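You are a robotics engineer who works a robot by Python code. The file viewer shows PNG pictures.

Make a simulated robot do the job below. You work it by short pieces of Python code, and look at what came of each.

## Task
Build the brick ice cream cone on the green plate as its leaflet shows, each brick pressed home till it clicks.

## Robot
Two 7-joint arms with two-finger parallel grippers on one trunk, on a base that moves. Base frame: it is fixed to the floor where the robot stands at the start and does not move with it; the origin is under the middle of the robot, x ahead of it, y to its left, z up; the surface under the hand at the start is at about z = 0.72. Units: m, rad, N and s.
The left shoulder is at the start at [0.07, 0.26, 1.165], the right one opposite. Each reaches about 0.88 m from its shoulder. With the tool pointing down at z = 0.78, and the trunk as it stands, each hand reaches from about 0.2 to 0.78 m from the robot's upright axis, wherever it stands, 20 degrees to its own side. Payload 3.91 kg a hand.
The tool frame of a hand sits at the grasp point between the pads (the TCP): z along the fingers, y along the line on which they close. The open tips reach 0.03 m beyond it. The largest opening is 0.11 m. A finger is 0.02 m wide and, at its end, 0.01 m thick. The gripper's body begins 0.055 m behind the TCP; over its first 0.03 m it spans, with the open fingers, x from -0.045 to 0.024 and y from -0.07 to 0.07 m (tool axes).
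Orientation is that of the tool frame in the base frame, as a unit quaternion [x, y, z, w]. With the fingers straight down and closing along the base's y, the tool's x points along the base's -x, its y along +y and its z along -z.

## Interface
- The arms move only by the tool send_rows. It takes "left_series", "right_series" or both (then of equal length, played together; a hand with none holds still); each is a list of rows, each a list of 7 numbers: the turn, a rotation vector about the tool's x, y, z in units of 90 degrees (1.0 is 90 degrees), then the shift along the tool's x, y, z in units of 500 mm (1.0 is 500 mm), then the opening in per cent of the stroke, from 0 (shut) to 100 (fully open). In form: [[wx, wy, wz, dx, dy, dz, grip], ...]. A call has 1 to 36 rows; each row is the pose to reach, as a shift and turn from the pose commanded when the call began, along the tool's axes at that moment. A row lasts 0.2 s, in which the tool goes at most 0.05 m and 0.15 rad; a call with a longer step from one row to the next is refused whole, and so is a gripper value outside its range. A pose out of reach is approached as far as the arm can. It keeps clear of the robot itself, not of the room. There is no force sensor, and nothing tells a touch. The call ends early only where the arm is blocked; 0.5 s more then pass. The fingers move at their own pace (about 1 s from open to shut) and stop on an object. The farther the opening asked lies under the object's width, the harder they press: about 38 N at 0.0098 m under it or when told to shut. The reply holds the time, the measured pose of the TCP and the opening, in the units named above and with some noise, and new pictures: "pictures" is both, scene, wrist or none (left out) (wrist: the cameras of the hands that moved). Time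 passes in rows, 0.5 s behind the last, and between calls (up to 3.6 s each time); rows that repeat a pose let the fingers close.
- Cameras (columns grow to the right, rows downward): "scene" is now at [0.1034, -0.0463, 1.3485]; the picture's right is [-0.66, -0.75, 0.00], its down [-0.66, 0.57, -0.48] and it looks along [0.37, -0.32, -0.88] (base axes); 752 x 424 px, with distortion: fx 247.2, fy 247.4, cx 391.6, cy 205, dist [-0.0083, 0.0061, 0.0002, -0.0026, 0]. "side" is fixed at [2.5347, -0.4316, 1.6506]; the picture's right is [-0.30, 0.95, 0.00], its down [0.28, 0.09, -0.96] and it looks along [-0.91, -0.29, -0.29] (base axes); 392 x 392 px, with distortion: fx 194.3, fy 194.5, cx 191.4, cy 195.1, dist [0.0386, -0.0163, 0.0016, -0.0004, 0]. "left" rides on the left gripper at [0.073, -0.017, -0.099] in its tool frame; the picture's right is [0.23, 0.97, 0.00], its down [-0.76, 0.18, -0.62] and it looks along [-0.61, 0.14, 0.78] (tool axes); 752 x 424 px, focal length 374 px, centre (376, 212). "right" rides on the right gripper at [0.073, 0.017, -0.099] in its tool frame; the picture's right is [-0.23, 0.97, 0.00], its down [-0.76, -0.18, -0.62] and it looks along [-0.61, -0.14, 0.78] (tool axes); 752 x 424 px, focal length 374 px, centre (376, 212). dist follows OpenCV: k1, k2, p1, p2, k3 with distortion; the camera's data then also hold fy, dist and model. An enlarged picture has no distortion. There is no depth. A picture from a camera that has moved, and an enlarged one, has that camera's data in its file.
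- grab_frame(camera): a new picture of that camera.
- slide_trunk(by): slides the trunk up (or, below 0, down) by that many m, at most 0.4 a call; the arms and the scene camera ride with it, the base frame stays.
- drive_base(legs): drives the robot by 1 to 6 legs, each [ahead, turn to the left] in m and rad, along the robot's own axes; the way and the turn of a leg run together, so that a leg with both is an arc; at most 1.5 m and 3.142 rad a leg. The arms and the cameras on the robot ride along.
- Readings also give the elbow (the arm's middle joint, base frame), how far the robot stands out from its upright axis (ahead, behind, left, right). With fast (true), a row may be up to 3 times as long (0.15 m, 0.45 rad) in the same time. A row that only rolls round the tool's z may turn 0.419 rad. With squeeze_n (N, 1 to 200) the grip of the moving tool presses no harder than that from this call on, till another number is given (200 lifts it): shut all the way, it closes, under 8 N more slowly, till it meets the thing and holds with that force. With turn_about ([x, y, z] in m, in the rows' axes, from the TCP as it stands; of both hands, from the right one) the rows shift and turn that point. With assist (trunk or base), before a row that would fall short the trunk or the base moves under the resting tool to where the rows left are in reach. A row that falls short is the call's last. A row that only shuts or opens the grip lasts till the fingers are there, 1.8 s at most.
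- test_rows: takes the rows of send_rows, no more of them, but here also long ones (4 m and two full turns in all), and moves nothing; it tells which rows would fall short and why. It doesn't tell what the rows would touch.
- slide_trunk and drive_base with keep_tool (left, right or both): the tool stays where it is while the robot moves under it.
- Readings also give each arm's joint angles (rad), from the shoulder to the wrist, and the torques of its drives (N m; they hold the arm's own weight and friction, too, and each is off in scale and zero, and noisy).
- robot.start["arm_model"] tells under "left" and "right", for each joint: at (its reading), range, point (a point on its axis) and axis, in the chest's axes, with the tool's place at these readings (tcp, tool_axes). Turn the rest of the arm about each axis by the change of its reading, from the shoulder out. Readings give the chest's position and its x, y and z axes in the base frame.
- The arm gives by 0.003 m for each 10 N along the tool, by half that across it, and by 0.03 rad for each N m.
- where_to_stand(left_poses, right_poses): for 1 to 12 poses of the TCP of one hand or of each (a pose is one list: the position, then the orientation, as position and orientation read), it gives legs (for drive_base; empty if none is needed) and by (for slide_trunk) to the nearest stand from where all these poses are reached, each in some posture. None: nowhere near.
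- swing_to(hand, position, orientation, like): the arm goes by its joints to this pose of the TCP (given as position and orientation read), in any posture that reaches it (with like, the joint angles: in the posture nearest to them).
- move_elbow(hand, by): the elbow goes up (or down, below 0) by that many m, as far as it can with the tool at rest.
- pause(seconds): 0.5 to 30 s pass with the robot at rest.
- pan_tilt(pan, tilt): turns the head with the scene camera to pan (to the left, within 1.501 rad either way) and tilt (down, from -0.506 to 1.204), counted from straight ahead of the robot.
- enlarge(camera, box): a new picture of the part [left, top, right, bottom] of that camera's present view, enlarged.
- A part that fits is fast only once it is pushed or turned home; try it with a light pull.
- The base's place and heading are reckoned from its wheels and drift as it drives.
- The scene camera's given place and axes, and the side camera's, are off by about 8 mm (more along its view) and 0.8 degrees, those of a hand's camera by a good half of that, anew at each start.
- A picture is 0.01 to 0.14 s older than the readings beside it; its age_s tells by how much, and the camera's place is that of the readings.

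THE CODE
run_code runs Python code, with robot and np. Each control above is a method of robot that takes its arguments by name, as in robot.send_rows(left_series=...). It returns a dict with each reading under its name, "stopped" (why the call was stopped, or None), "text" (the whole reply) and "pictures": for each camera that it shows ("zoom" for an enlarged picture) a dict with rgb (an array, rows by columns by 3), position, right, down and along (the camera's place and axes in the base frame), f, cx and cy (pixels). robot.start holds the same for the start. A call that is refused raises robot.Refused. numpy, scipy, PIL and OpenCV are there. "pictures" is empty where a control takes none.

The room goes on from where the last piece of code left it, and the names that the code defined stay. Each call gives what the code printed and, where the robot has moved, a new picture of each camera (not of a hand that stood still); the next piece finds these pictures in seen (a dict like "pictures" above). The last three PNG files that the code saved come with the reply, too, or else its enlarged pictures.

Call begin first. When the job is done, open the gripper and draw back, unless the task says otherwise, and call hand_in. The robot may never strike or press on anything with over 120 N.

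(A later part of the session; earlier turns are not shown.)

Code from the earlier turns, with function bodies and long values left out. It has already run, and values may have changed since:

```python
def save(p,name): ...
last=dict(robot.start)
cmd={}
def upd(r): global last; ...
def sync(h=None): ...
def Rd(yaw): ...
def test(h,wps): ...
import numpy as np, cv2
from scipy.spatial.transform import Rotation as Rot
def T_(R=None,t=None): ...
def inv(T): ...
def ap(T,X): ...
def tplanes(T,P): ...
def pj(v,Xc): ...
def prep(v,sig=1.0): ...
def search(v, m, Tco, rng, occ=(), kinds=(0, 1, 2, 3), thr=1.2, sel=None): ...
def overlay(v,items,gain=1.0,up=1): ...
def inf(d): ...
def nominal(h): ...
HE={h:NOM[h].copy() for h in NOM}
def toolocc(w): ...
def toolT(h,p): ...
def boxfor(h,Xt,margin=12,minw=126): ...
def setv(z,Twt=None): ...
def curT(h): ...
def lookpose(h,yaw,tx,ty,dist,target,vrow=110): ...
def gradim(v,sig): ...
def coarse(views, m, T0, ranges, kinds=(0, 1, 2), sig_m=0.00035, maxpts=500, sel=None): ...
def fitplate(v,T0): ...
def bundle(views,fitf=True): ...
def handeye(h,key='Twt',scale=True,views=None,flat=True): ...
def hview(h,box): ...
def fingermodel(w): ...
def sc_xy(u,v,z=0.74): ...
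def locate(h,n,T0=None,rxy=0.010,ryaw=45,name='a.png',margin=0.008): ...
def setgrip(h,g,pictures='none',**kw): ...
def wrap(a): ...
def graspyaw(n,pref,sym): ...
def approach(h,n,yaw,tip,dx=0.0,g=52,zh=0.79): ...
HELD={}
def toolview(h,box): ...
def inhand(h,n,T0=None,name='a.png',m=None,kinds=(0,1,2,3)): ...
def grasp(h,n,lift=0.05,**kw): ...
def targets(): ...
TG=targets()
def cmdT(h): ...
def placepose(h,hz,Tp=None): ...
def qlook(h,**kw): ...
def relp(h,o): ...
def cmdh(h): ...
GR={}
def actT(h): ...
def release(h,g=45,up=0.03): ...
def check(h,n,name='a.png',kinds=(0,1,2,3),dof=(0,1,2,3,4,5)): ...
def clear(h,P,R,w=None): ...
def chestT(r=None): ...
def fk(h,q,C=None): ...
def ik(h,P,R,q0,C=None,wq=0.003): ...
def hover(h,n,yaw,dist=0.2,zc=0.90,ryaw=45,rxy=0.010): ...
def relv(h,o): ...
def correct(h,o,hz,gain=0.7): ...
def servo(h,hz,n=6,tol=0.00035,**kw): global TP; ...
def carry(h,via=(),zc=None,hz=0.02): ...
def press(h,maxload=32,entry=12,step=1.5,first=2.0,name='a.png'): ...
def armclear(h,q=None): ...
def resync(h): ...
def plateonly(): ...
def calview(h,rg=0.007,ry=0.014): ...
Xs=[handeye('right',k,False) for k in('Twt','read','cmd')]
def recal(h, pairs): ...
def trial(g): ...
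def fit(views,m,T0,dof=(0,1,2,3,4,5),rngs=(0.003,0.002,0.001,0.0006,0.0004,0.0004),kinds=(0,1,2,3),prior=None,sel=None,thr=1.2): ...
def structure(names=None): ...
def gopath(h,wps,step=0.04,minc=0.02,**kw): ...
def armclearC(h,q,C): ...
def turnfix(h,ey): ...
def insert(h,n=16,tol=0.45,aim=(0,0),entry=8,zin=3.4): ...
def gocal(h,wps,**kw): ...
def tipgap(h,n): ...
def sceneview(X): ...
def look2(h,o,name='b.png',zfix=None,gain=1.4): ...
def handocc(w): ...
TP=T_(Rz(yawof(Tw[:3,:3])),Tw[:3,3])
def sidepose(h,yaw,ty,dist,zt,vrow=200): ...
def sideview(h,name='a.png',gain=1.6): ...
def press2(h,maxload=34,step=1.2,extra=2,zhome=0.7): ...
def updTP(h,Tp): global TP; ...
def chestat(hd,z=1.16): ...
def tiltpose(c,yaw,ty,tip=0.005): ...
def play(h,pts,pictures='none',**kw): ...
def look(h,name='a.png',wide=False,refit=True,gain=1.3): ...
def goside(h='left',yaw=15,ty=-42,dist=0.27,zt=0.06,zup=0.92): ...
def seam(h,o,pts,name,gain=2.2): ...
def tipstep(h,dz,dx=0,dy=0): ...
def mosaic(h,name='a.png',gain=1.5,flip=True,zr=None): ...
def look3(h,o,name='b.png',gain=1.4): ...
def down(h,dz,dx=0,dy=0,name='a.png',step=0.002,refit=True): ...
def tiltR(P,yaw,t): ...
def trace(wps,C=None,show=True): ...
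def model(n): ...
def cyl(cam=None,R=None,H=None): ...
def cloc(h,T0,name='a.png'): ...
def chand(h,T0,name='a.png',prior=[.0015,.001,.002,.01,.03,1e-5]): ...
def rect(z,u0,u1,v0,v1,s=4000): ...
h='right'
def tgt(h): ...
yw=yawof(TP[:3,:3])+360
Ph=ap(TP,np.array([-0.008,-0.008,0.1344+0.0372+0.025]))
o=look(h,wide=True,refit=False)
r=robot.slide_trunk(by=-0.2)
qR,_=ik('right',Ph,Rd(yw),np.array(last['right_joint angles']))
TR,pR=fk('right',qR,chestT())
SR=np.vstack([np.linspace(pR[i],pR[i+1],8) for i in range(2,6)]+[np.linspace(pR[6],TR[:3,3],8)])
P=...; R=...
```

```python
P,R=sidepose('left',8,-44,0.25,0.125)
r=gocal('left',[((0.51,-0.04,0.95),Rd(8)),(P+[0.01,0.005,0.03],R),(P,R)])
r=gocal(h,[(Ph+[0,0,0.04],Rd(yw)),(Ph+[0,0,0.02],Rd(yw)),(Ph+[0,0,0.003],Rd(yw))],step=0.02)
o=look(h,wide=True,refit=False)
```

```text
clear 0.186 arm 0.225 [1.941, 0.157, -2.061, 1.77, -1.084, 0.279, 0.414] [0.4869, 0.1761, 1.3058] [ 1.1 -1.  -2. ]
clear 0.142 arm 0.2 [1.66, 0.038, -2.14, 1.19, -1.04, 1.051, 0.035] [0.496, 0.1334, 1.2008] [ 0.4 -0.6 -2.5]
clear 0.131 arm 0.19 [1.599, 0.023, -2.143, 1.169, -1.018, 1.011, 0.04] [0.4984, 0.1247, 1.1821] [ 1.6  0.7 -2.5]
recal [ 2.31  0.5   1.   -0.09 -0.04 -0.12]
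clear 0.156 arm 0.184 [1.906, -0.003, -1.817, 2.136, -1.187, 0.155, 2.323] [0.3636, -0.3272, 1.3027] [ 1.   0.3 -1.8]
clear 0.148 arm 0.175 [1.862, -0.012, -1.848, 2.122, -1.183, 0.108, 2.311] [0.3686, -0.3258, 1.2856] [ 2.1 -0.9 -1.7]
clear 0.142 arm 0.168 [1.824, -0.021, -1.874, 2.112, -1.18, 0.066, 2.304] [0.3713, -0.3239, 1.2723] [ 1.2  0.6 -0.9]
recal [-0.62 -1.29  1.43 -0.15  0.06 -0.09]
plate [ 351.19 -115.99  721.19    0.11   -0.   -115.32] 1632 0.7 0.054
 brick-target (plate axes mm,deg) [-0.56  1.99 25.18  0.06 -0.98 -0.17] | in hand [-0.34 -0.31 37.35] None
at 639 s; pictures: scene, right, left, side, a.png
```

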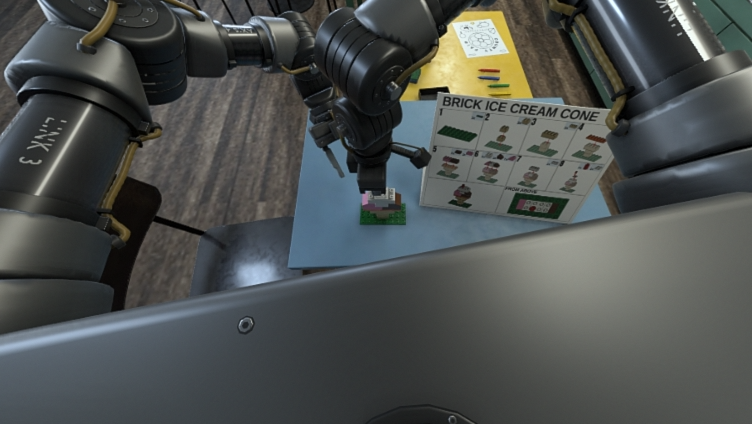

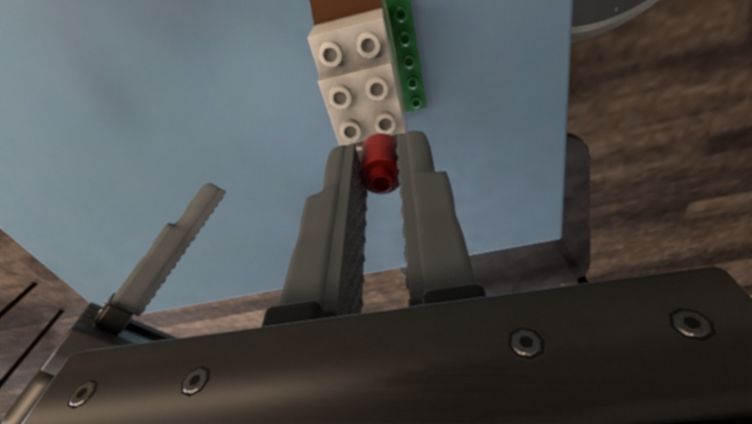

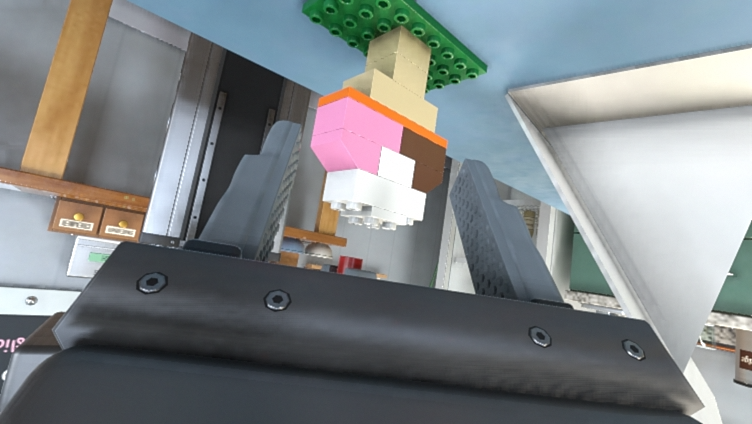

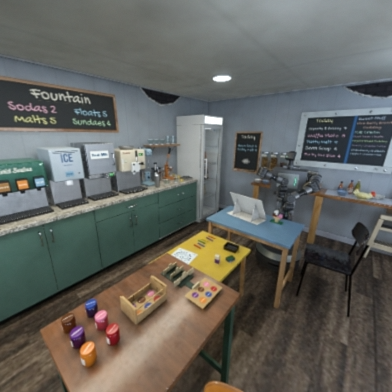

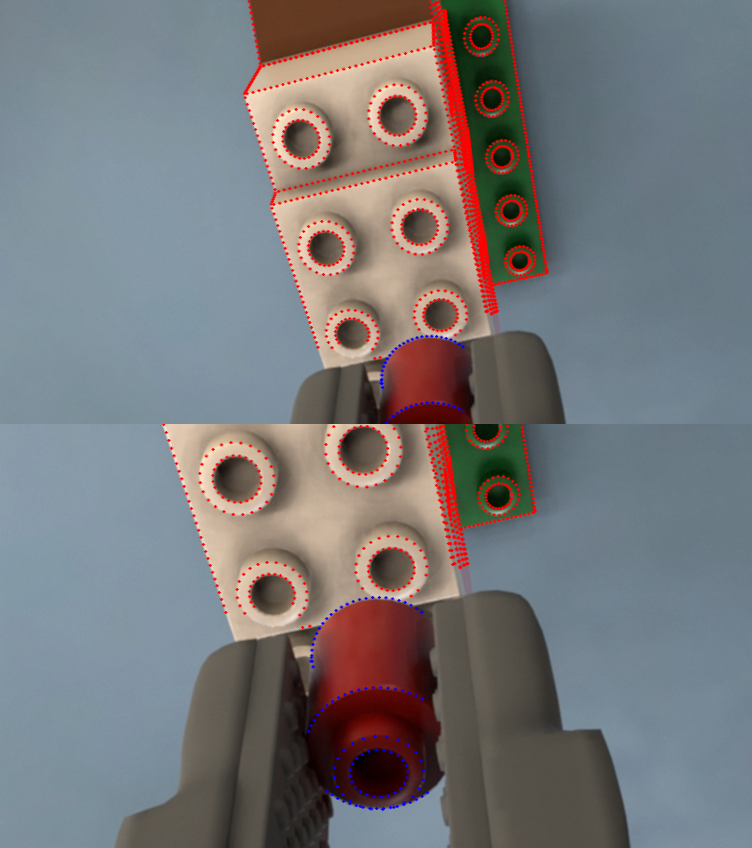

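```python
updTP(h,o['Ttp']); GR[h]=HELD[h][1].copy()
o=down(h,9,dx=0.5,dy=-1.9,refit=False,name=None); o=down(h,o['e'][2]-7,dx=-0.6*o['e'][0],dy=-0.6*o['e'][1],refit=False,name=None)
LS={}
def lview(o,name='b.png',dof=(0,2)):
    ms=structure(); T0=LS.get('T',inv(cmdT('left'))@TP)
    Xs=np.array([[x,y,z_] for x in(-0.034,0.034) for y in(-0.016,0.016) for z_ in(0.112,0.15)])
    vl=toolview('left',boxfor('left',ap(T0,Xs),margin=1))
    Tpt=inv(o['Ttp']); e=o['e']/1000; Tpb=T_(None,TG['cherry'][:3,3]+e)
    base=list(vl['occ'])
    def hocc(T): return base+[tplanes(vl['Tcw']@T@Tpt,P_+[0,0,0,0.0005]) for P_ in toolocc(0.0154)]
    cam=ap(inv(T0@Tpb),HE['left'][:3,3]); mb=cyl(cam=cam)
    va=dict(vl,occ=hocc(T0)+[tplanes(vl['Tcw']@T0@Tpb,P_+[0,0,0,0.001]) for P_ in mb.occ])
    rg=0.002 if 'T' in LS else 0.006
    T,s=coarse([va],ms,T0,{0:(rg,0.0005),2:(rg,0.0005)},sig_m=0.0004,kinds=(0,1,2,3))
    T,I=fit([va],ms,T,rngs=(0.001,0.0008,0.0005,0.0004,0.0004),prior=[.004,.004,.004,.005,.005,.01],kinds=(0,1,2,3)); LS['T']=T
    vb=dict(vl,occ=hocc(T)+[tplanes(vl['Tcw']@T,P_) for P_ in ms.occ])
    Tb,s=coarse([vb],mb,T@Tpb,{0:(0.002,0.0003),2:(0.003,0.0004)},sig_m=0.0004,kinds=(0,3))
    Tb,Ib=fit([vb],mb,Tb,dof=dof,rngs=(0.0008,0.0005,0.0004),kinds=(0,3))
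    out=((inv(T)@Tb)[:3,3]-TG['cherry'][:3,3])*1000
    print('   left view rel',out.round(2),I['frac'],Ib['frac'],Ib['n'])
    if name:
        im=overlay(vl,[(ms,T,(0,0,255),va['occ']),(mb,Tb,(0,255,0),vb['occ'])],gain=1.15)
        save(np.ascontiguousarray(np.vstack([im[::-1,::-1],np.clip(vl['rgb']*1.15,0,255).astype(np.uint8)[::-1,::-1]])),name)
    return out
e2=lview(o)
```

```text
h 16.2  rel [ 0.09 -0.78 16.86] [ 0.09 -0.93 -0.12] slip [0. 0. 0.] err [ 0.1 -0.7  1.1] 0.71 None
h 6.3  rel [-0.16  0.14  6.71] [ 0.07 -0.96 -0.13] slip [0. 0. 0.] err [-0.7  0.1  0. ] 0.71 None
   left view rel [0.15 0.14 7.89] 0.91 0.88 57
at 642 s; pictures: scene, right, side, b.png
```

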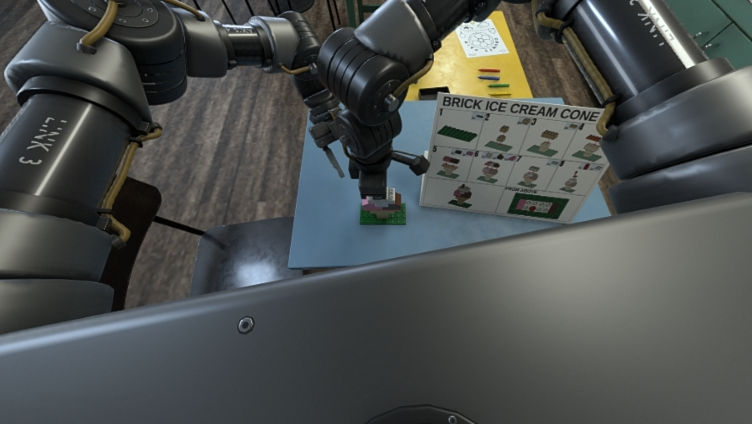

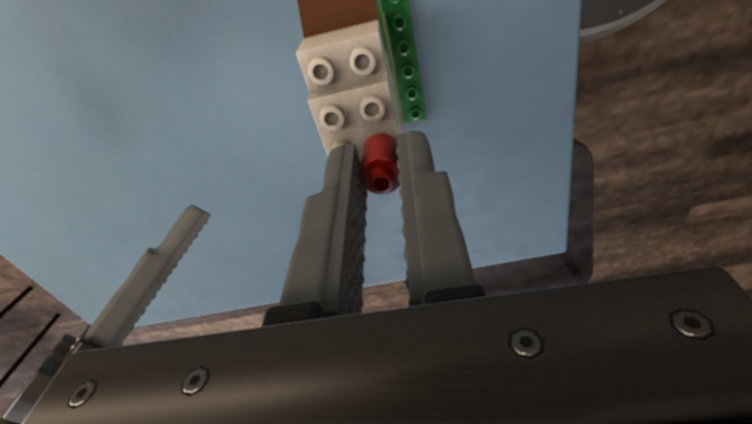

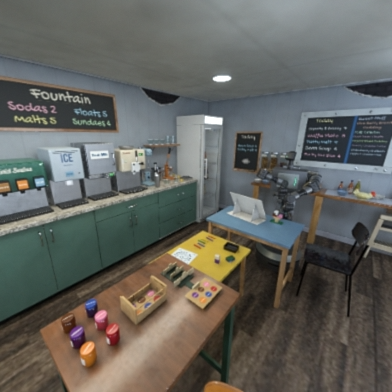

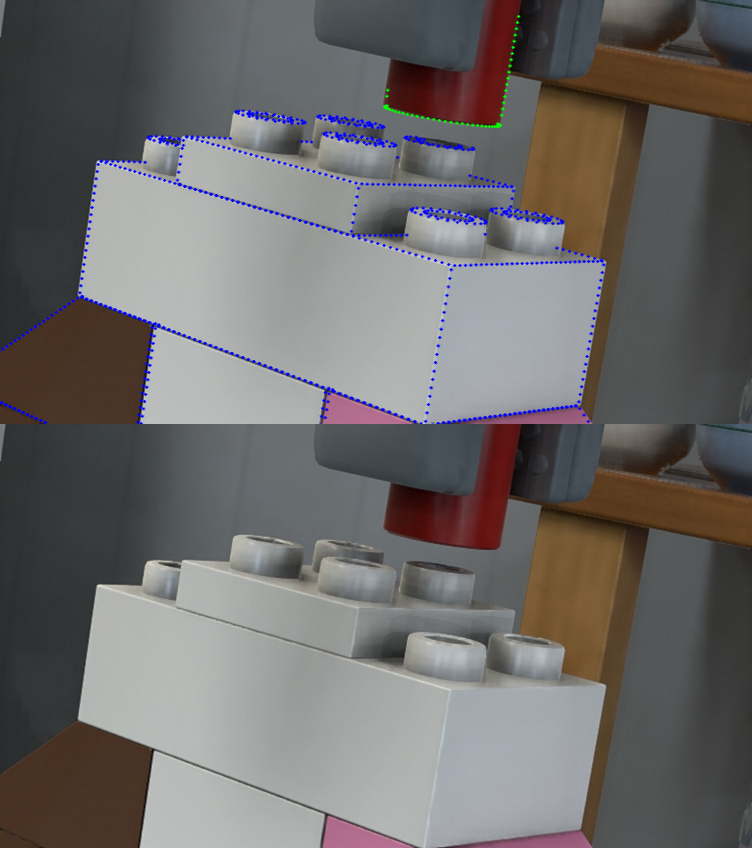

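```python
Tb=HELD[h][1].copy(); Tb[:3,3]+=[0.0004,0.00005,-0.0011]; HELD[h]=('cherry',Tb); GR[h]=Tb.copy()
def cstep(dz,dx=0,dy=0):
    o=down(h,dz,dx=dx,dy=dy,refit=False,name=None); e2=lview(o)
    e=np.array([(o['e'][0]+e2[0])/2,o['e'][1],e2[2]]); return o,e
o,e=cstep(1.5)
for i in range(10):
    gap=e[2]-cmdh(h)
    if e[2]<3.3: print('entered'); break
    if np.abs(e[:2]).max()>0.4:
        if e[2]<4.3 and gap>1.6: o,e=cstep(-(gap-0.4)); continue
        g=np.where(np.abs(e[:2])>0.27,0.65,0)
        o,e=cstep(np.clip(e[2]-4.8,-0.3,1.0),dx=-g[0]*e[0],dy=-g[1]*e[1])
    elif gap>2.6: print('aligned, not entering'); break
    else: o,e=cstep(1.0)
```

```text
h 5.9  rel [0.21 0.23 6.75] [ 0.1  -0.95 -0.12] slip [0. 0. 0.] err [-0.7  0.2  0.8] 0.71 None
   left view rel [0.24 0.23 6.79] 0.88 0.86 58
h 4.9  rel [0.1  0.41 5.37] [ 0.02 -1.1  -0.11] slip [0. 0. 0.] err [ 1.  -0.4  1.1] 0.74 None
   left view rel [0.07 0.41 5.67] 0.94 0.85 59
h 4.1  rel [0.03 0.36 5.35] [ 0.02 -1.1  -0.11] slip [0. 0. 0.] err [ 1.2 -0.5  2. ] 0.75 None
   left view rel [0.13 0.36 5.66] 0.9 0.85 59
h 3.1  rel [ 0.02 -0.55  4.19] [ 0.04 -1.1  -0.09] slip [0. 0. 0.] err [0.1 0.4 2. ] 0.75 None
   left view rel [ 0.05 -0.55  4.51] 0.89 0.85 60
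h 3.3  rel [0.02 0.68 4.04] [ 0.03 -1.1  -0.1 ] slip [0. 0. 0.] err [-0.5 -0.2 -0.1] 0.74 None
   left view rel [0.02 0.68 4.29] 0.93 0.85 60
h 3.6  rel [-0.02  0.6   4.03] [ 0.03 -1.09 -0.11] slip [0. 0. 0.] err [-0.2 -0.3 -0.3] 0.73 None
   left view rel [0.09 0.6  4.27] 0.89 0.88 60
h 3.9  rel [-0.08 -0.26  4.86] [ 0.03 -1.1  -0.11] slip [0. 0. 0.] err [-0.9 -0.7  1.7] 0.75 None
   left view rel [-0.09 -0.26  5.24] 0.88 0.81 59
h 2.9  rel [-0.16 -1.08  4.06] [ 0.07 -1.09 -0.08] slip [0. 0. 0.] err [0.5 0.4 0.2] 0.74 None
   left view rel [-0.24 -1.08  4.39] 0.92 0.8 60
h 3.2  rel [-0.12  0.12  3.89] [ 0.02 -1.09 -0.11] slip [0. 0. 0.] err [-0.6 -0.1  0.2] 0.74 None
   left view rel [-0.17  0.12  4.13] 0.92 0.8 60
h 2.2  rel [-0.16  0.02  2.96] [ 0.03 -1.06 -0.14] slip [0. 0. 0.] err [-0.7 -0.5  1.4] 0.74 None
   left view rel [-0.13  0.02  3.24] 0.89 0.88 66
entered
at 649 s; pictures: scene, right, side, b.png
```

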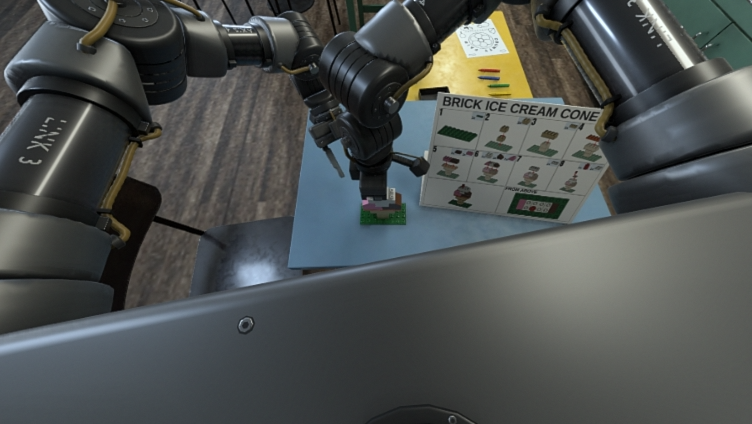

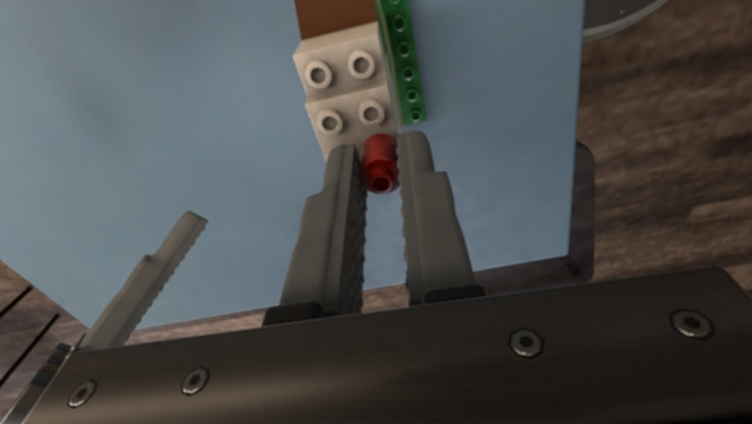

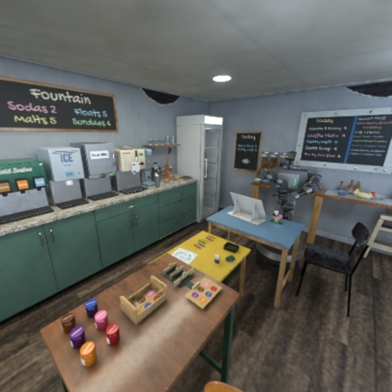

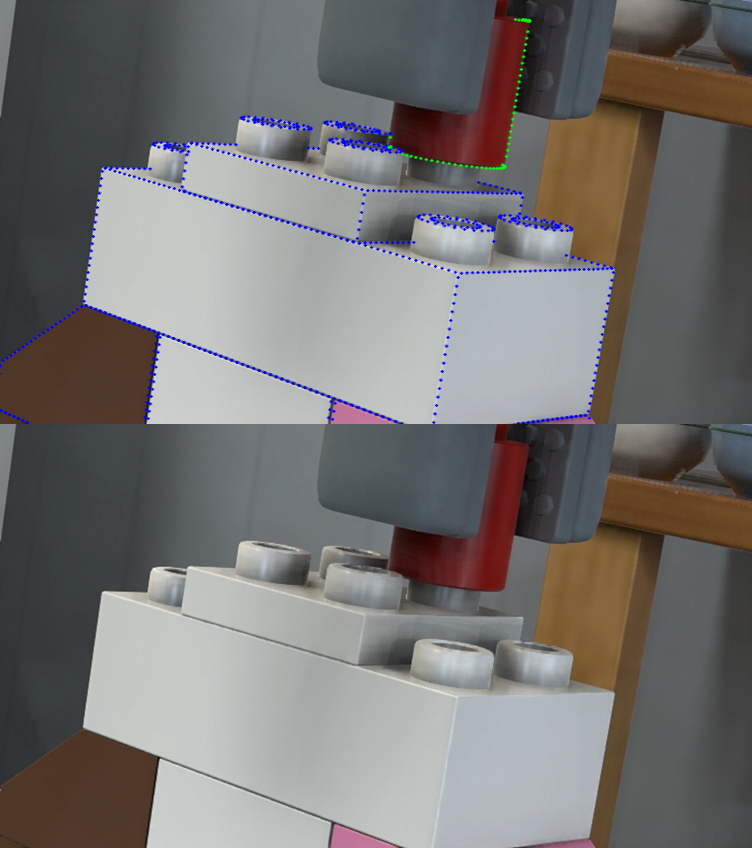

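```python
k=0
for i in range(12):
    o,e=cstep(1.0); load=(o['e'][2]-cmdh(h))/0.3
    if e[2]<0.6: k+=1
    if k>3 or load>18: print('stop, load',round(load)); break
```

```text
h 1.2  rel [-0.18  0.03  2.73] [ 0.03 -1.09 -0.16] slip [0. 0. 0.] err [-0.7 -0.5  2.2] 0.75 None
   left view rel [-0.2   0.03  3.01] 0.93 0.87 63
h 0.2  rel [-0.19  0.04  1.61] [ 0.02 -1.1  -0.14] slip [0. 0. 0.] err [-0.5 -0.4  1.9] 0.76 None
   left view rel [-0.14  0.04  1.88] 0.92 0.84 63
h -0.8  rel [-0.17  0.03  0.53] [ 0.04 -1.09 -0.11] slip [0. 0. 0.] err [-0.5  0.3  0.6] 0.75 None
   left view rel [-0.21  0.03  0.79] 0.94 0.79 62
h -1.8  rel [-0.18  0.04 -0.15] [ 0.05 -1.06 -0.12] slip [0. 0. 0.] err [-1.6  0.6  0.8] 0.75 None
   left view rel [-0.22  0.04  0.15] 0.94 0.87 63
h -2.8  rel [-0.19  0.04 -0.16] [ 0.05 -1.06 -0.12] slip [0. 0. 0.] err [-1.6  0.6  1.8] 0.75 None
   left view rel [-0.23  0.04  0.15] 0.94 0.87 63
h -3.8  rel [-0.19  0.05 -0.21] [ 0.05 -1.06 -0.14] slip [0. 0. 0.] err [-1.6  0.7  2.7] 0.76 None
   left view rel [-0.09  0.05  0.06] 0.9 0.85 62
h -4.8  rel [-0.2   0.05 -0.23] [ 0.05 -1.07 -0.14] slip [0. 0. 0.] err [-1.6  0.7  3.7] 0.76 None
   left view rel [-0.25  0.05  0.13] 0.93 0.84 63
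stop, load 15
at 654 s; pictures: scene, right, side, b.png
```

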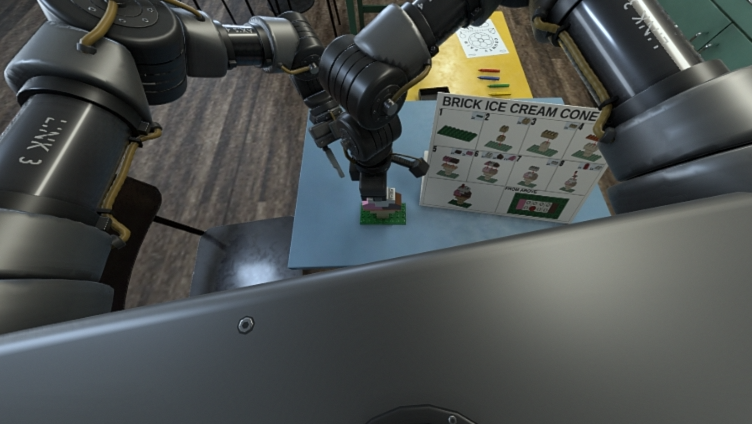

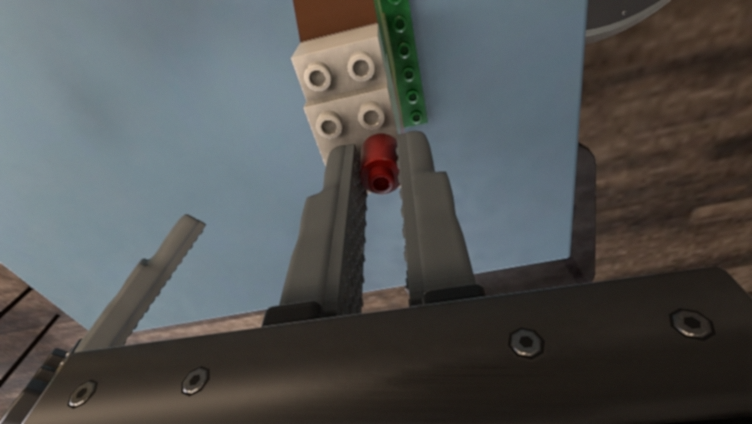

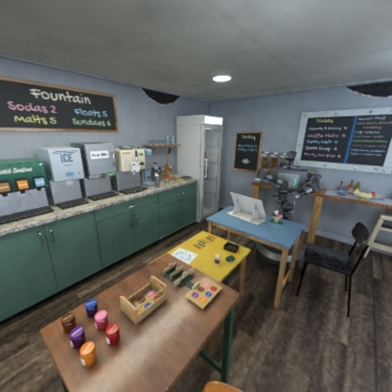

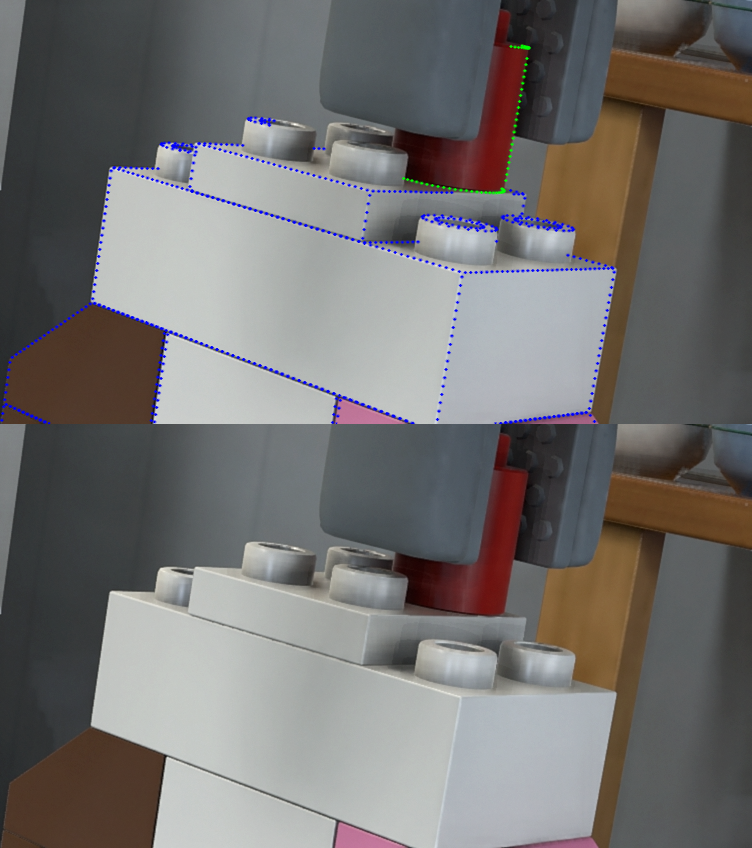

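```python
release(h,g=40,up=0.03)
gopath(h,[(cmd[h][0]+[0,0,0.07],None)],step=0.02)
setgrip(h,60)
gopath(h,[((0.36,-0.20,1.08),Rd(235)),((0.32,-0.46,1.10),Rd(220))])
mosaic('left',gain=1.15,zr=(0.07,0.16),name='a.png'); mosaic('left',gain=1.3,zr=(0.0,0.075),name='b.png');
```

```text
clear 0.141 arm 0.201 [1.984, 0.019, -1.752, 2.154, -1.199, 0.253, 2.34] [0.3477, -0.3316, 1.3326] [-2.1 -0.6  2. ]
clear 0.072 arm 0.19 [2.52, 0.869, -2.265, 2.133, -1.344, 0.525, 1.744] [0.1018, -0.575, 1.3895] [-3.3 -1.3  0.9]
at 662 s; pictures: scene, right, side, a.png, b.png
```

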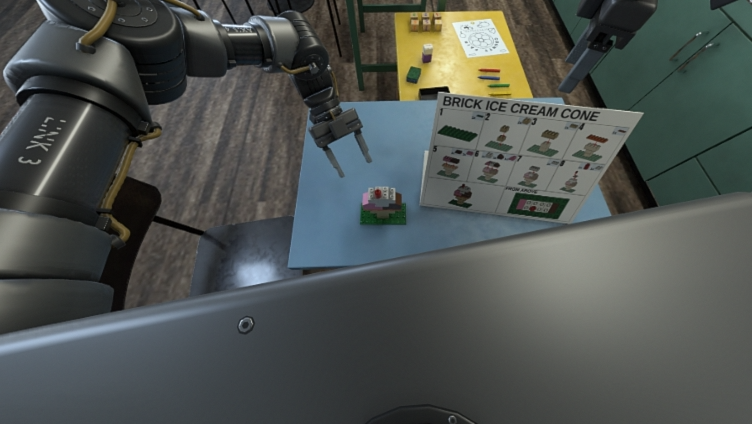

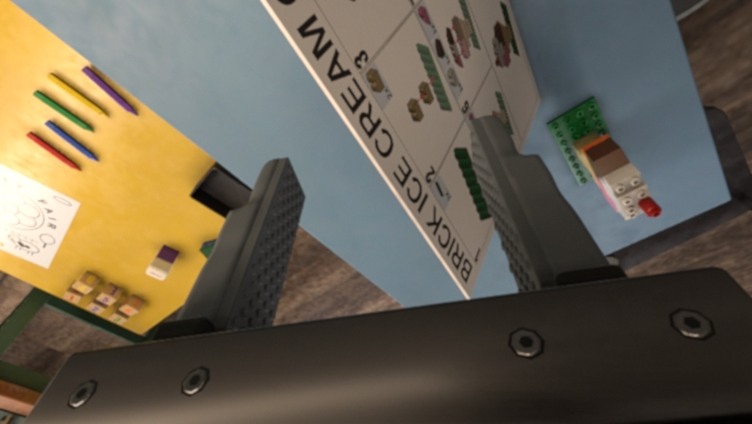

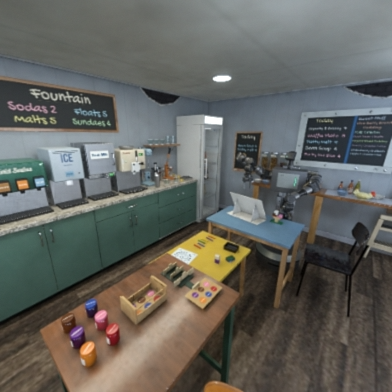

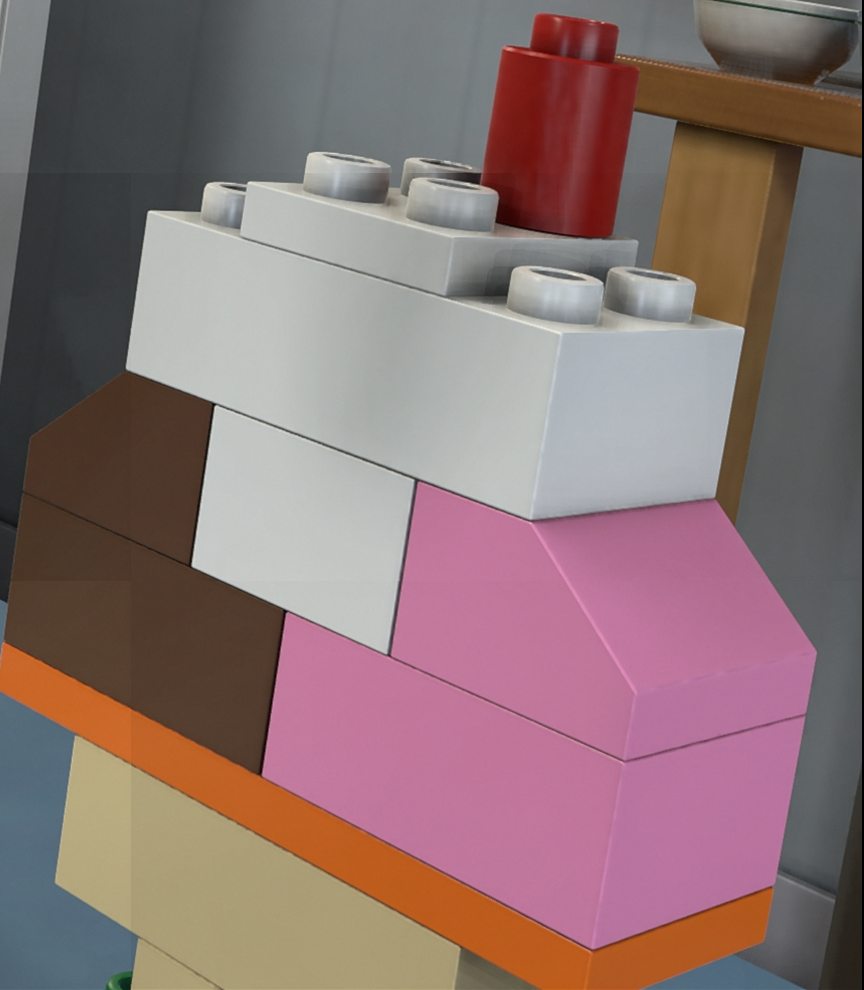

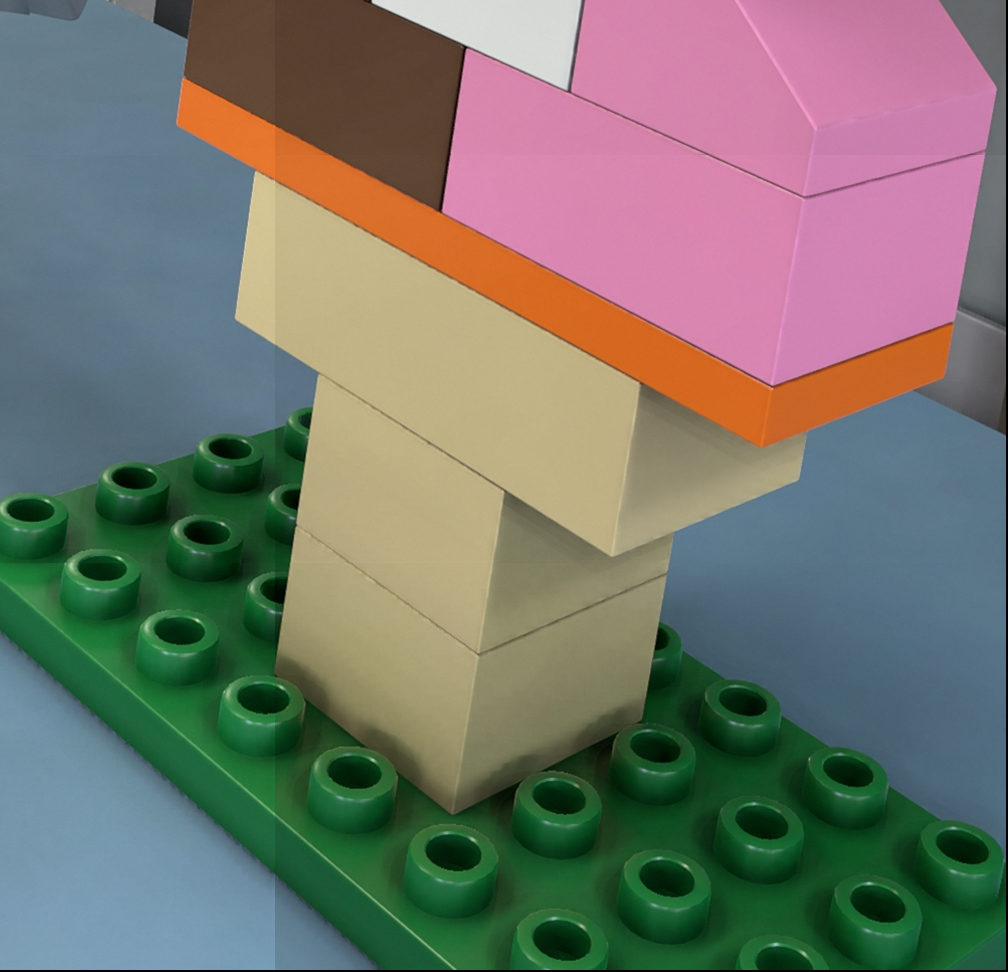

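```python
gopath('left',[(cmd['left'][0]+[0.02,0.02,0.05],None),((0.52,0.0,0.99),Rd(15)),((0.45,0.08,0.99),Rd(70))])
for a in [(110,-35,0.25,0.09),(120,-35,0.25,0.09),(130,-30,0.25,0.09),(100,-40,0.25,0.09)]:
    P,R=sidepose('left',*a); wps=[(np.array([0.36,0.05,0.97]),Rd(a[0]-10)),(P+[0,0,0.04],R),(P,R)]
    print(a,P.round(3),ap(T_(R,P),HE['left'][:3,3]).round(3),test('left',wps)[:200])
for a in [(215,-25,0.25,0.09),(225,-25,0.25,0.09),(205,-20,0.25,0.09),(215,-15,0.25,0.09)]:
    P,R=sidepose('right',*a); wps=[(np.array([0.34,-0.24,1.08]),Rd(225)),(P+[0.02,0,0.07],R),(P,R)]
    print(a,P.round(3),ap(T_(R,P),HE['right'][:3,3]).round(3),round(clear('right',P,R),3),test('right',wps)[:200])
```

```text
clear 0.146 arm 0.345 [2.049, 0.485, -1.963, 2.264, -1.182, 0.222, 1.642] [0.4735, 0.3047, 1.3317] [-1.  -0.8 -0.2]
(110, -35, 0.25, 0.09) [ 0.3   -0.017  0.85 ] [0.239 0.092 0.892] left hand would fall short: row 2, 3 (row 2: joint 4 at its end (1 is at the shoulder); short by 0.106 m and 0.559 rad; the last pose is in reach with the trunk moved by 0.05 m; with assist the robot 
(120, -35, 0.25, 0.09) [ 0.284 -0.028  0.85 ] [0.204 0.069 0.892] left hand would fall short: row 2, 3 (row 2: joint 4 at its end (1 is at the shoulder); short by 0.121 m and 0.593 rad; the last pose is in reach with the trunk moved by 0.05 m; with assist the robot 
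(130, -30, 0.25, 0.09) [ 0.272 -0.044  0.86 ] [0.18  0.035 0.912] left hand would fall short: row 2, 3 (row 2: joint 4 at its end (1 is at the shoulder); short by 0.13 m and 0.489 rad; the last pose is in reach with the trunk moved by 0.05 m; with assist the robot l
(100, -40, 0.25, 0.09) [ 0.318 -0.007  0.84 ] [0.276 0.115 0.872] left hand would fall short: row 2, 3 (row 2: joint 4 at its end (1 is at the shoulder); short by 0.097 m and 0.611 rad; another posture of the arm reaches the last pose; with assist the robot looks fo
(215, -25, 0.25, 0.09) [ 0.248 -0.164  0.875] [ 0.153 -0.211  0.93 ] 0.1 right hand would fall short: row 2, 3 (row 2: joint 4 at its end (1 is at the shoulder); short by 0.105 m and 0.279 rad; the last pose is in reach with the trunk moved by 0.1 m; with assist the robot 
(225, -25, 0.25, 0.09) [ 0.258 -0.181  0.875] [ 0.172 -0.244  0.93 ] 0.084 right hand would fall short: row 2, 3 (row 2: joint 3, 4 at its end (1 is at the shoulder); short by 0.088 m and 0.244 rad; the last pose is in reach with the trunk moved by 0.1 m; with assist the rob
(205, -20, 0.25, 0.09) [ 0.247 -0.142  0.885] [ 0.149 -0.17   0.948] 0.118 right hand would fall short: row 2, 3 (row 2: joint 4 at its end (1 is at the shoulder); short by 0.096 m and 0.262 rad; the last pose is in reach with the trunk moved by 0.1 m; with assist the robot 
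(215, -15, 0.25, 0.09) [ 0.258 -0.156  0.894] [ 0.172 -0.197  0.966] 0.106 right hand would fall short: row 2, 3 (row 2: joint 4 at its end (1 is at the shoulder); short by 0.065 m and 0.14 rad; the last pose is in reach with the trunk moved by 0.1 m; with assist the robot l
at 666 s; pictures: scene, left, side
```

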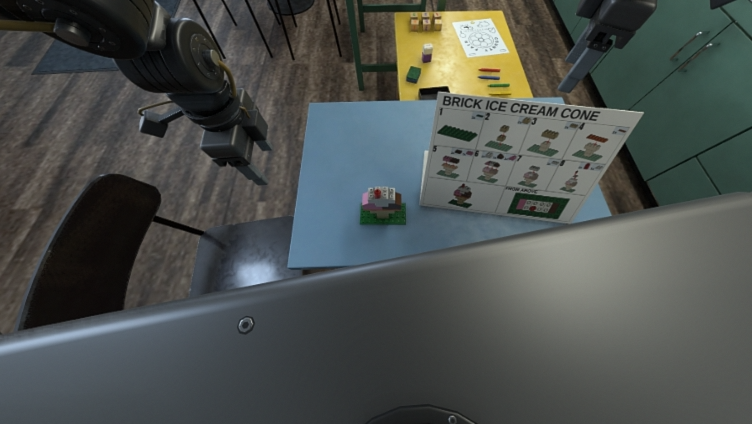

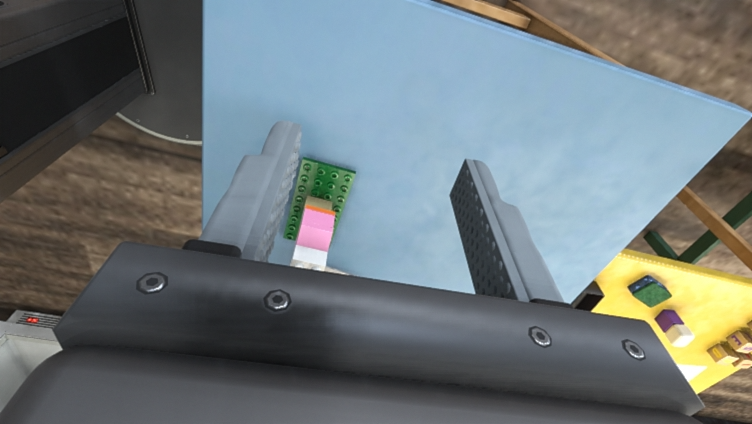

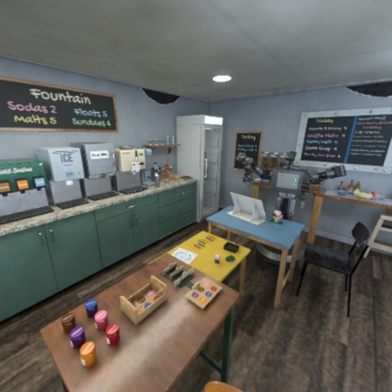

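```python
r=robot.slide_trunk(by=0.15); upd(r); sync(); print(r['chest position'])
P,R=sidepose('right',212,-28,0.26,0.085); print(P)
wps=[((0.31,-0.30,1.14),Rd(220)),((0.27,-0.20,1.02),Rd(215)),(P+[0,0,0.05],R),(P,R)]
print(test('right',[(np.array(p),r_) for p,r_ in wps]))
r=gocal('right',wps,step=0.03)
mosaic('right',gain=1.4,zr=(0.06,0.16),name='a.png'); mosaic('right',gain=1.4,zr=(0.0,0.07),name='b.png');
```

```text
[0.0004, 0.0001, 1.3308]
[ 0.2345 -0.1634  0.8686]
every row is in reach
clear 0.138 arm 0.25 [2.178, 0.517, -2.126, 2.45, -1.031, 0.168, 2.454] [0.2499, -0.4984, 1.516] [-2.1  1.  -1.6]
clear 0.126 arm 0.206 [1.817, 0.103, -2.166, 2.463, -1.009, -0.262, 2.915] [0.3639, -0.3744, 1.4106] [-2.1 -1.6 -2.4]
clear 0.131 arm 0.198 [1.407, -0.07, -2.56, 2.452, -0.86, -1.314, 3.005] [0.3704, -0.3187, 1.2518] [-1.5 -2.8 -2.4]
clear 0.107 arm 0.123 [0.522, 0.648, -1.538, 2.297, -0.613, -1.248, 1.449] [0.1099, -0.5069, 1.0611] [-2.  -1.2 -2.2]
recal [ 3.18 -0.39  0.96  0.05 -0.05 -0.32]
at 676 s; pictures: scene, right, left, side, a.png, b.png
```

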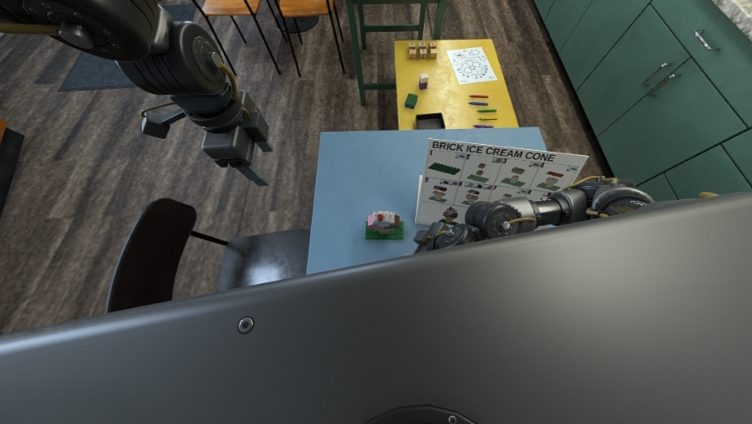

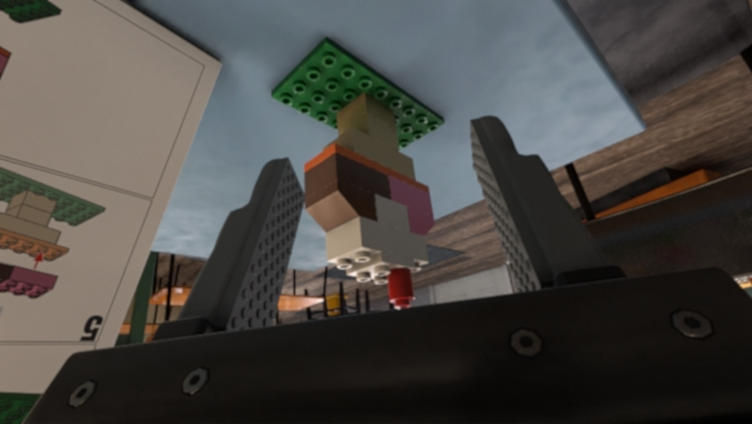

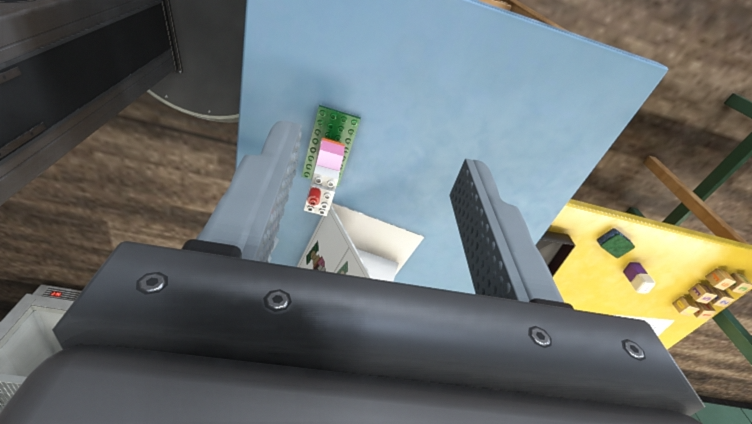

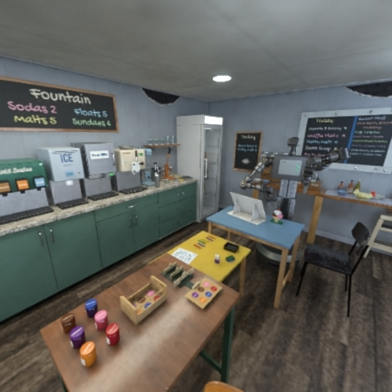

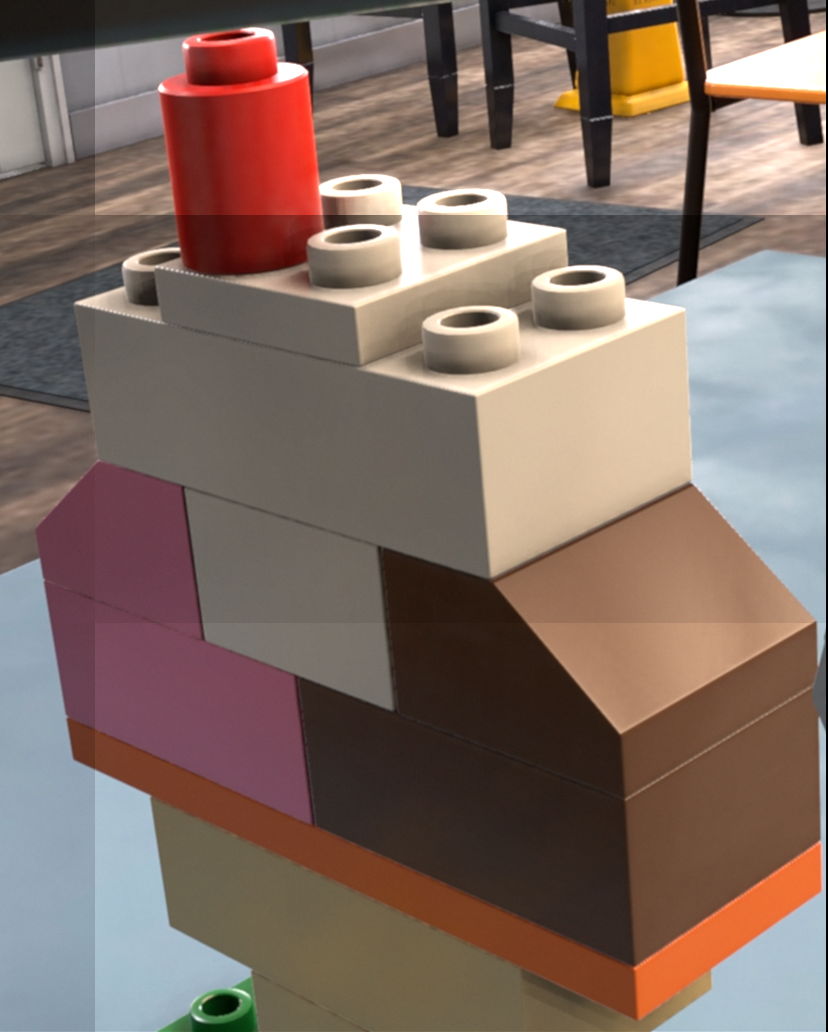

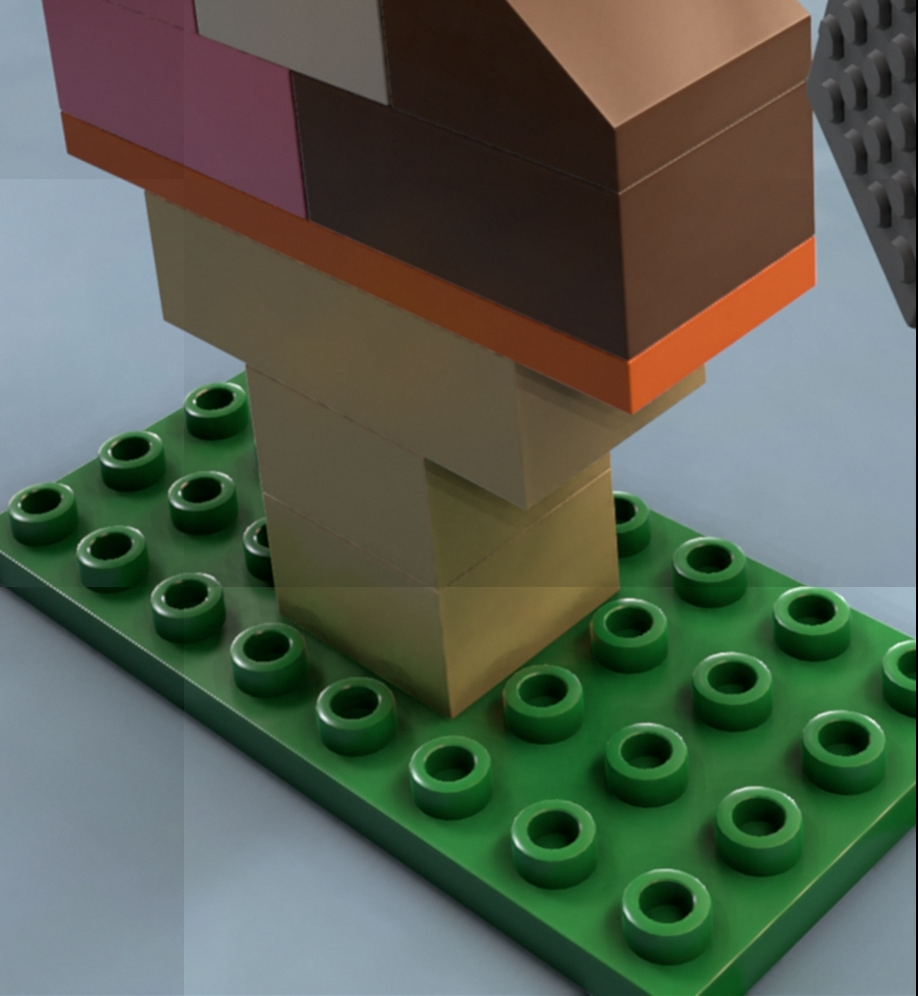

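```python
r=robot.slide_trunk(by=0.09); upd(r); sync(); print(r['stopped'],r['chest position'],r['right_position'],r['right_elbow'],armclear('right'))
P,R=cmd['right']
R1=Rd(212)@Rot.from_euler('y',-14,degrees=True).as_matrix()
for wp in [(P+[0.015,-0.01,0.03],R1),(P+[0.035,-0.03,0.07],Rd(215)),((0.30,-0.26,1.12),Rd(220)),((0.32,-0.40,1.20),Rd(225))]:
    r=gopath('right',[wp],step=0.025)
    if r['stopped'] or armclear('right')<0.08: break
```

```text
None [0.0011, -0.0004, 1.4269] [0.233, -0.1635, 0.956] [0.1102, -0.5057, 1.1511] 0.172
Traceback (most recent call last):
  File "code148", line 5, in <module>
    r=gopath('right',[wp],step=0.025)
  File "code44", line 13, in gopath
    assert mc>minc and 'every row' in t,(mc,t)
           ^^^^^^^^^^^^^^^^^^^^^^^^^^^^
AssertionError: (np.float64(0.14966239284504684), "right hand would fall short: row 1 (row 1: the arm can't take that pose from this posture; short by 0.034 m and 0.244 rad; another posture of the arm reaches the last pose; with assist the robot looks for a place from which the rows are in reach)")
at 678 s; pictures: scene, right, left, side
```

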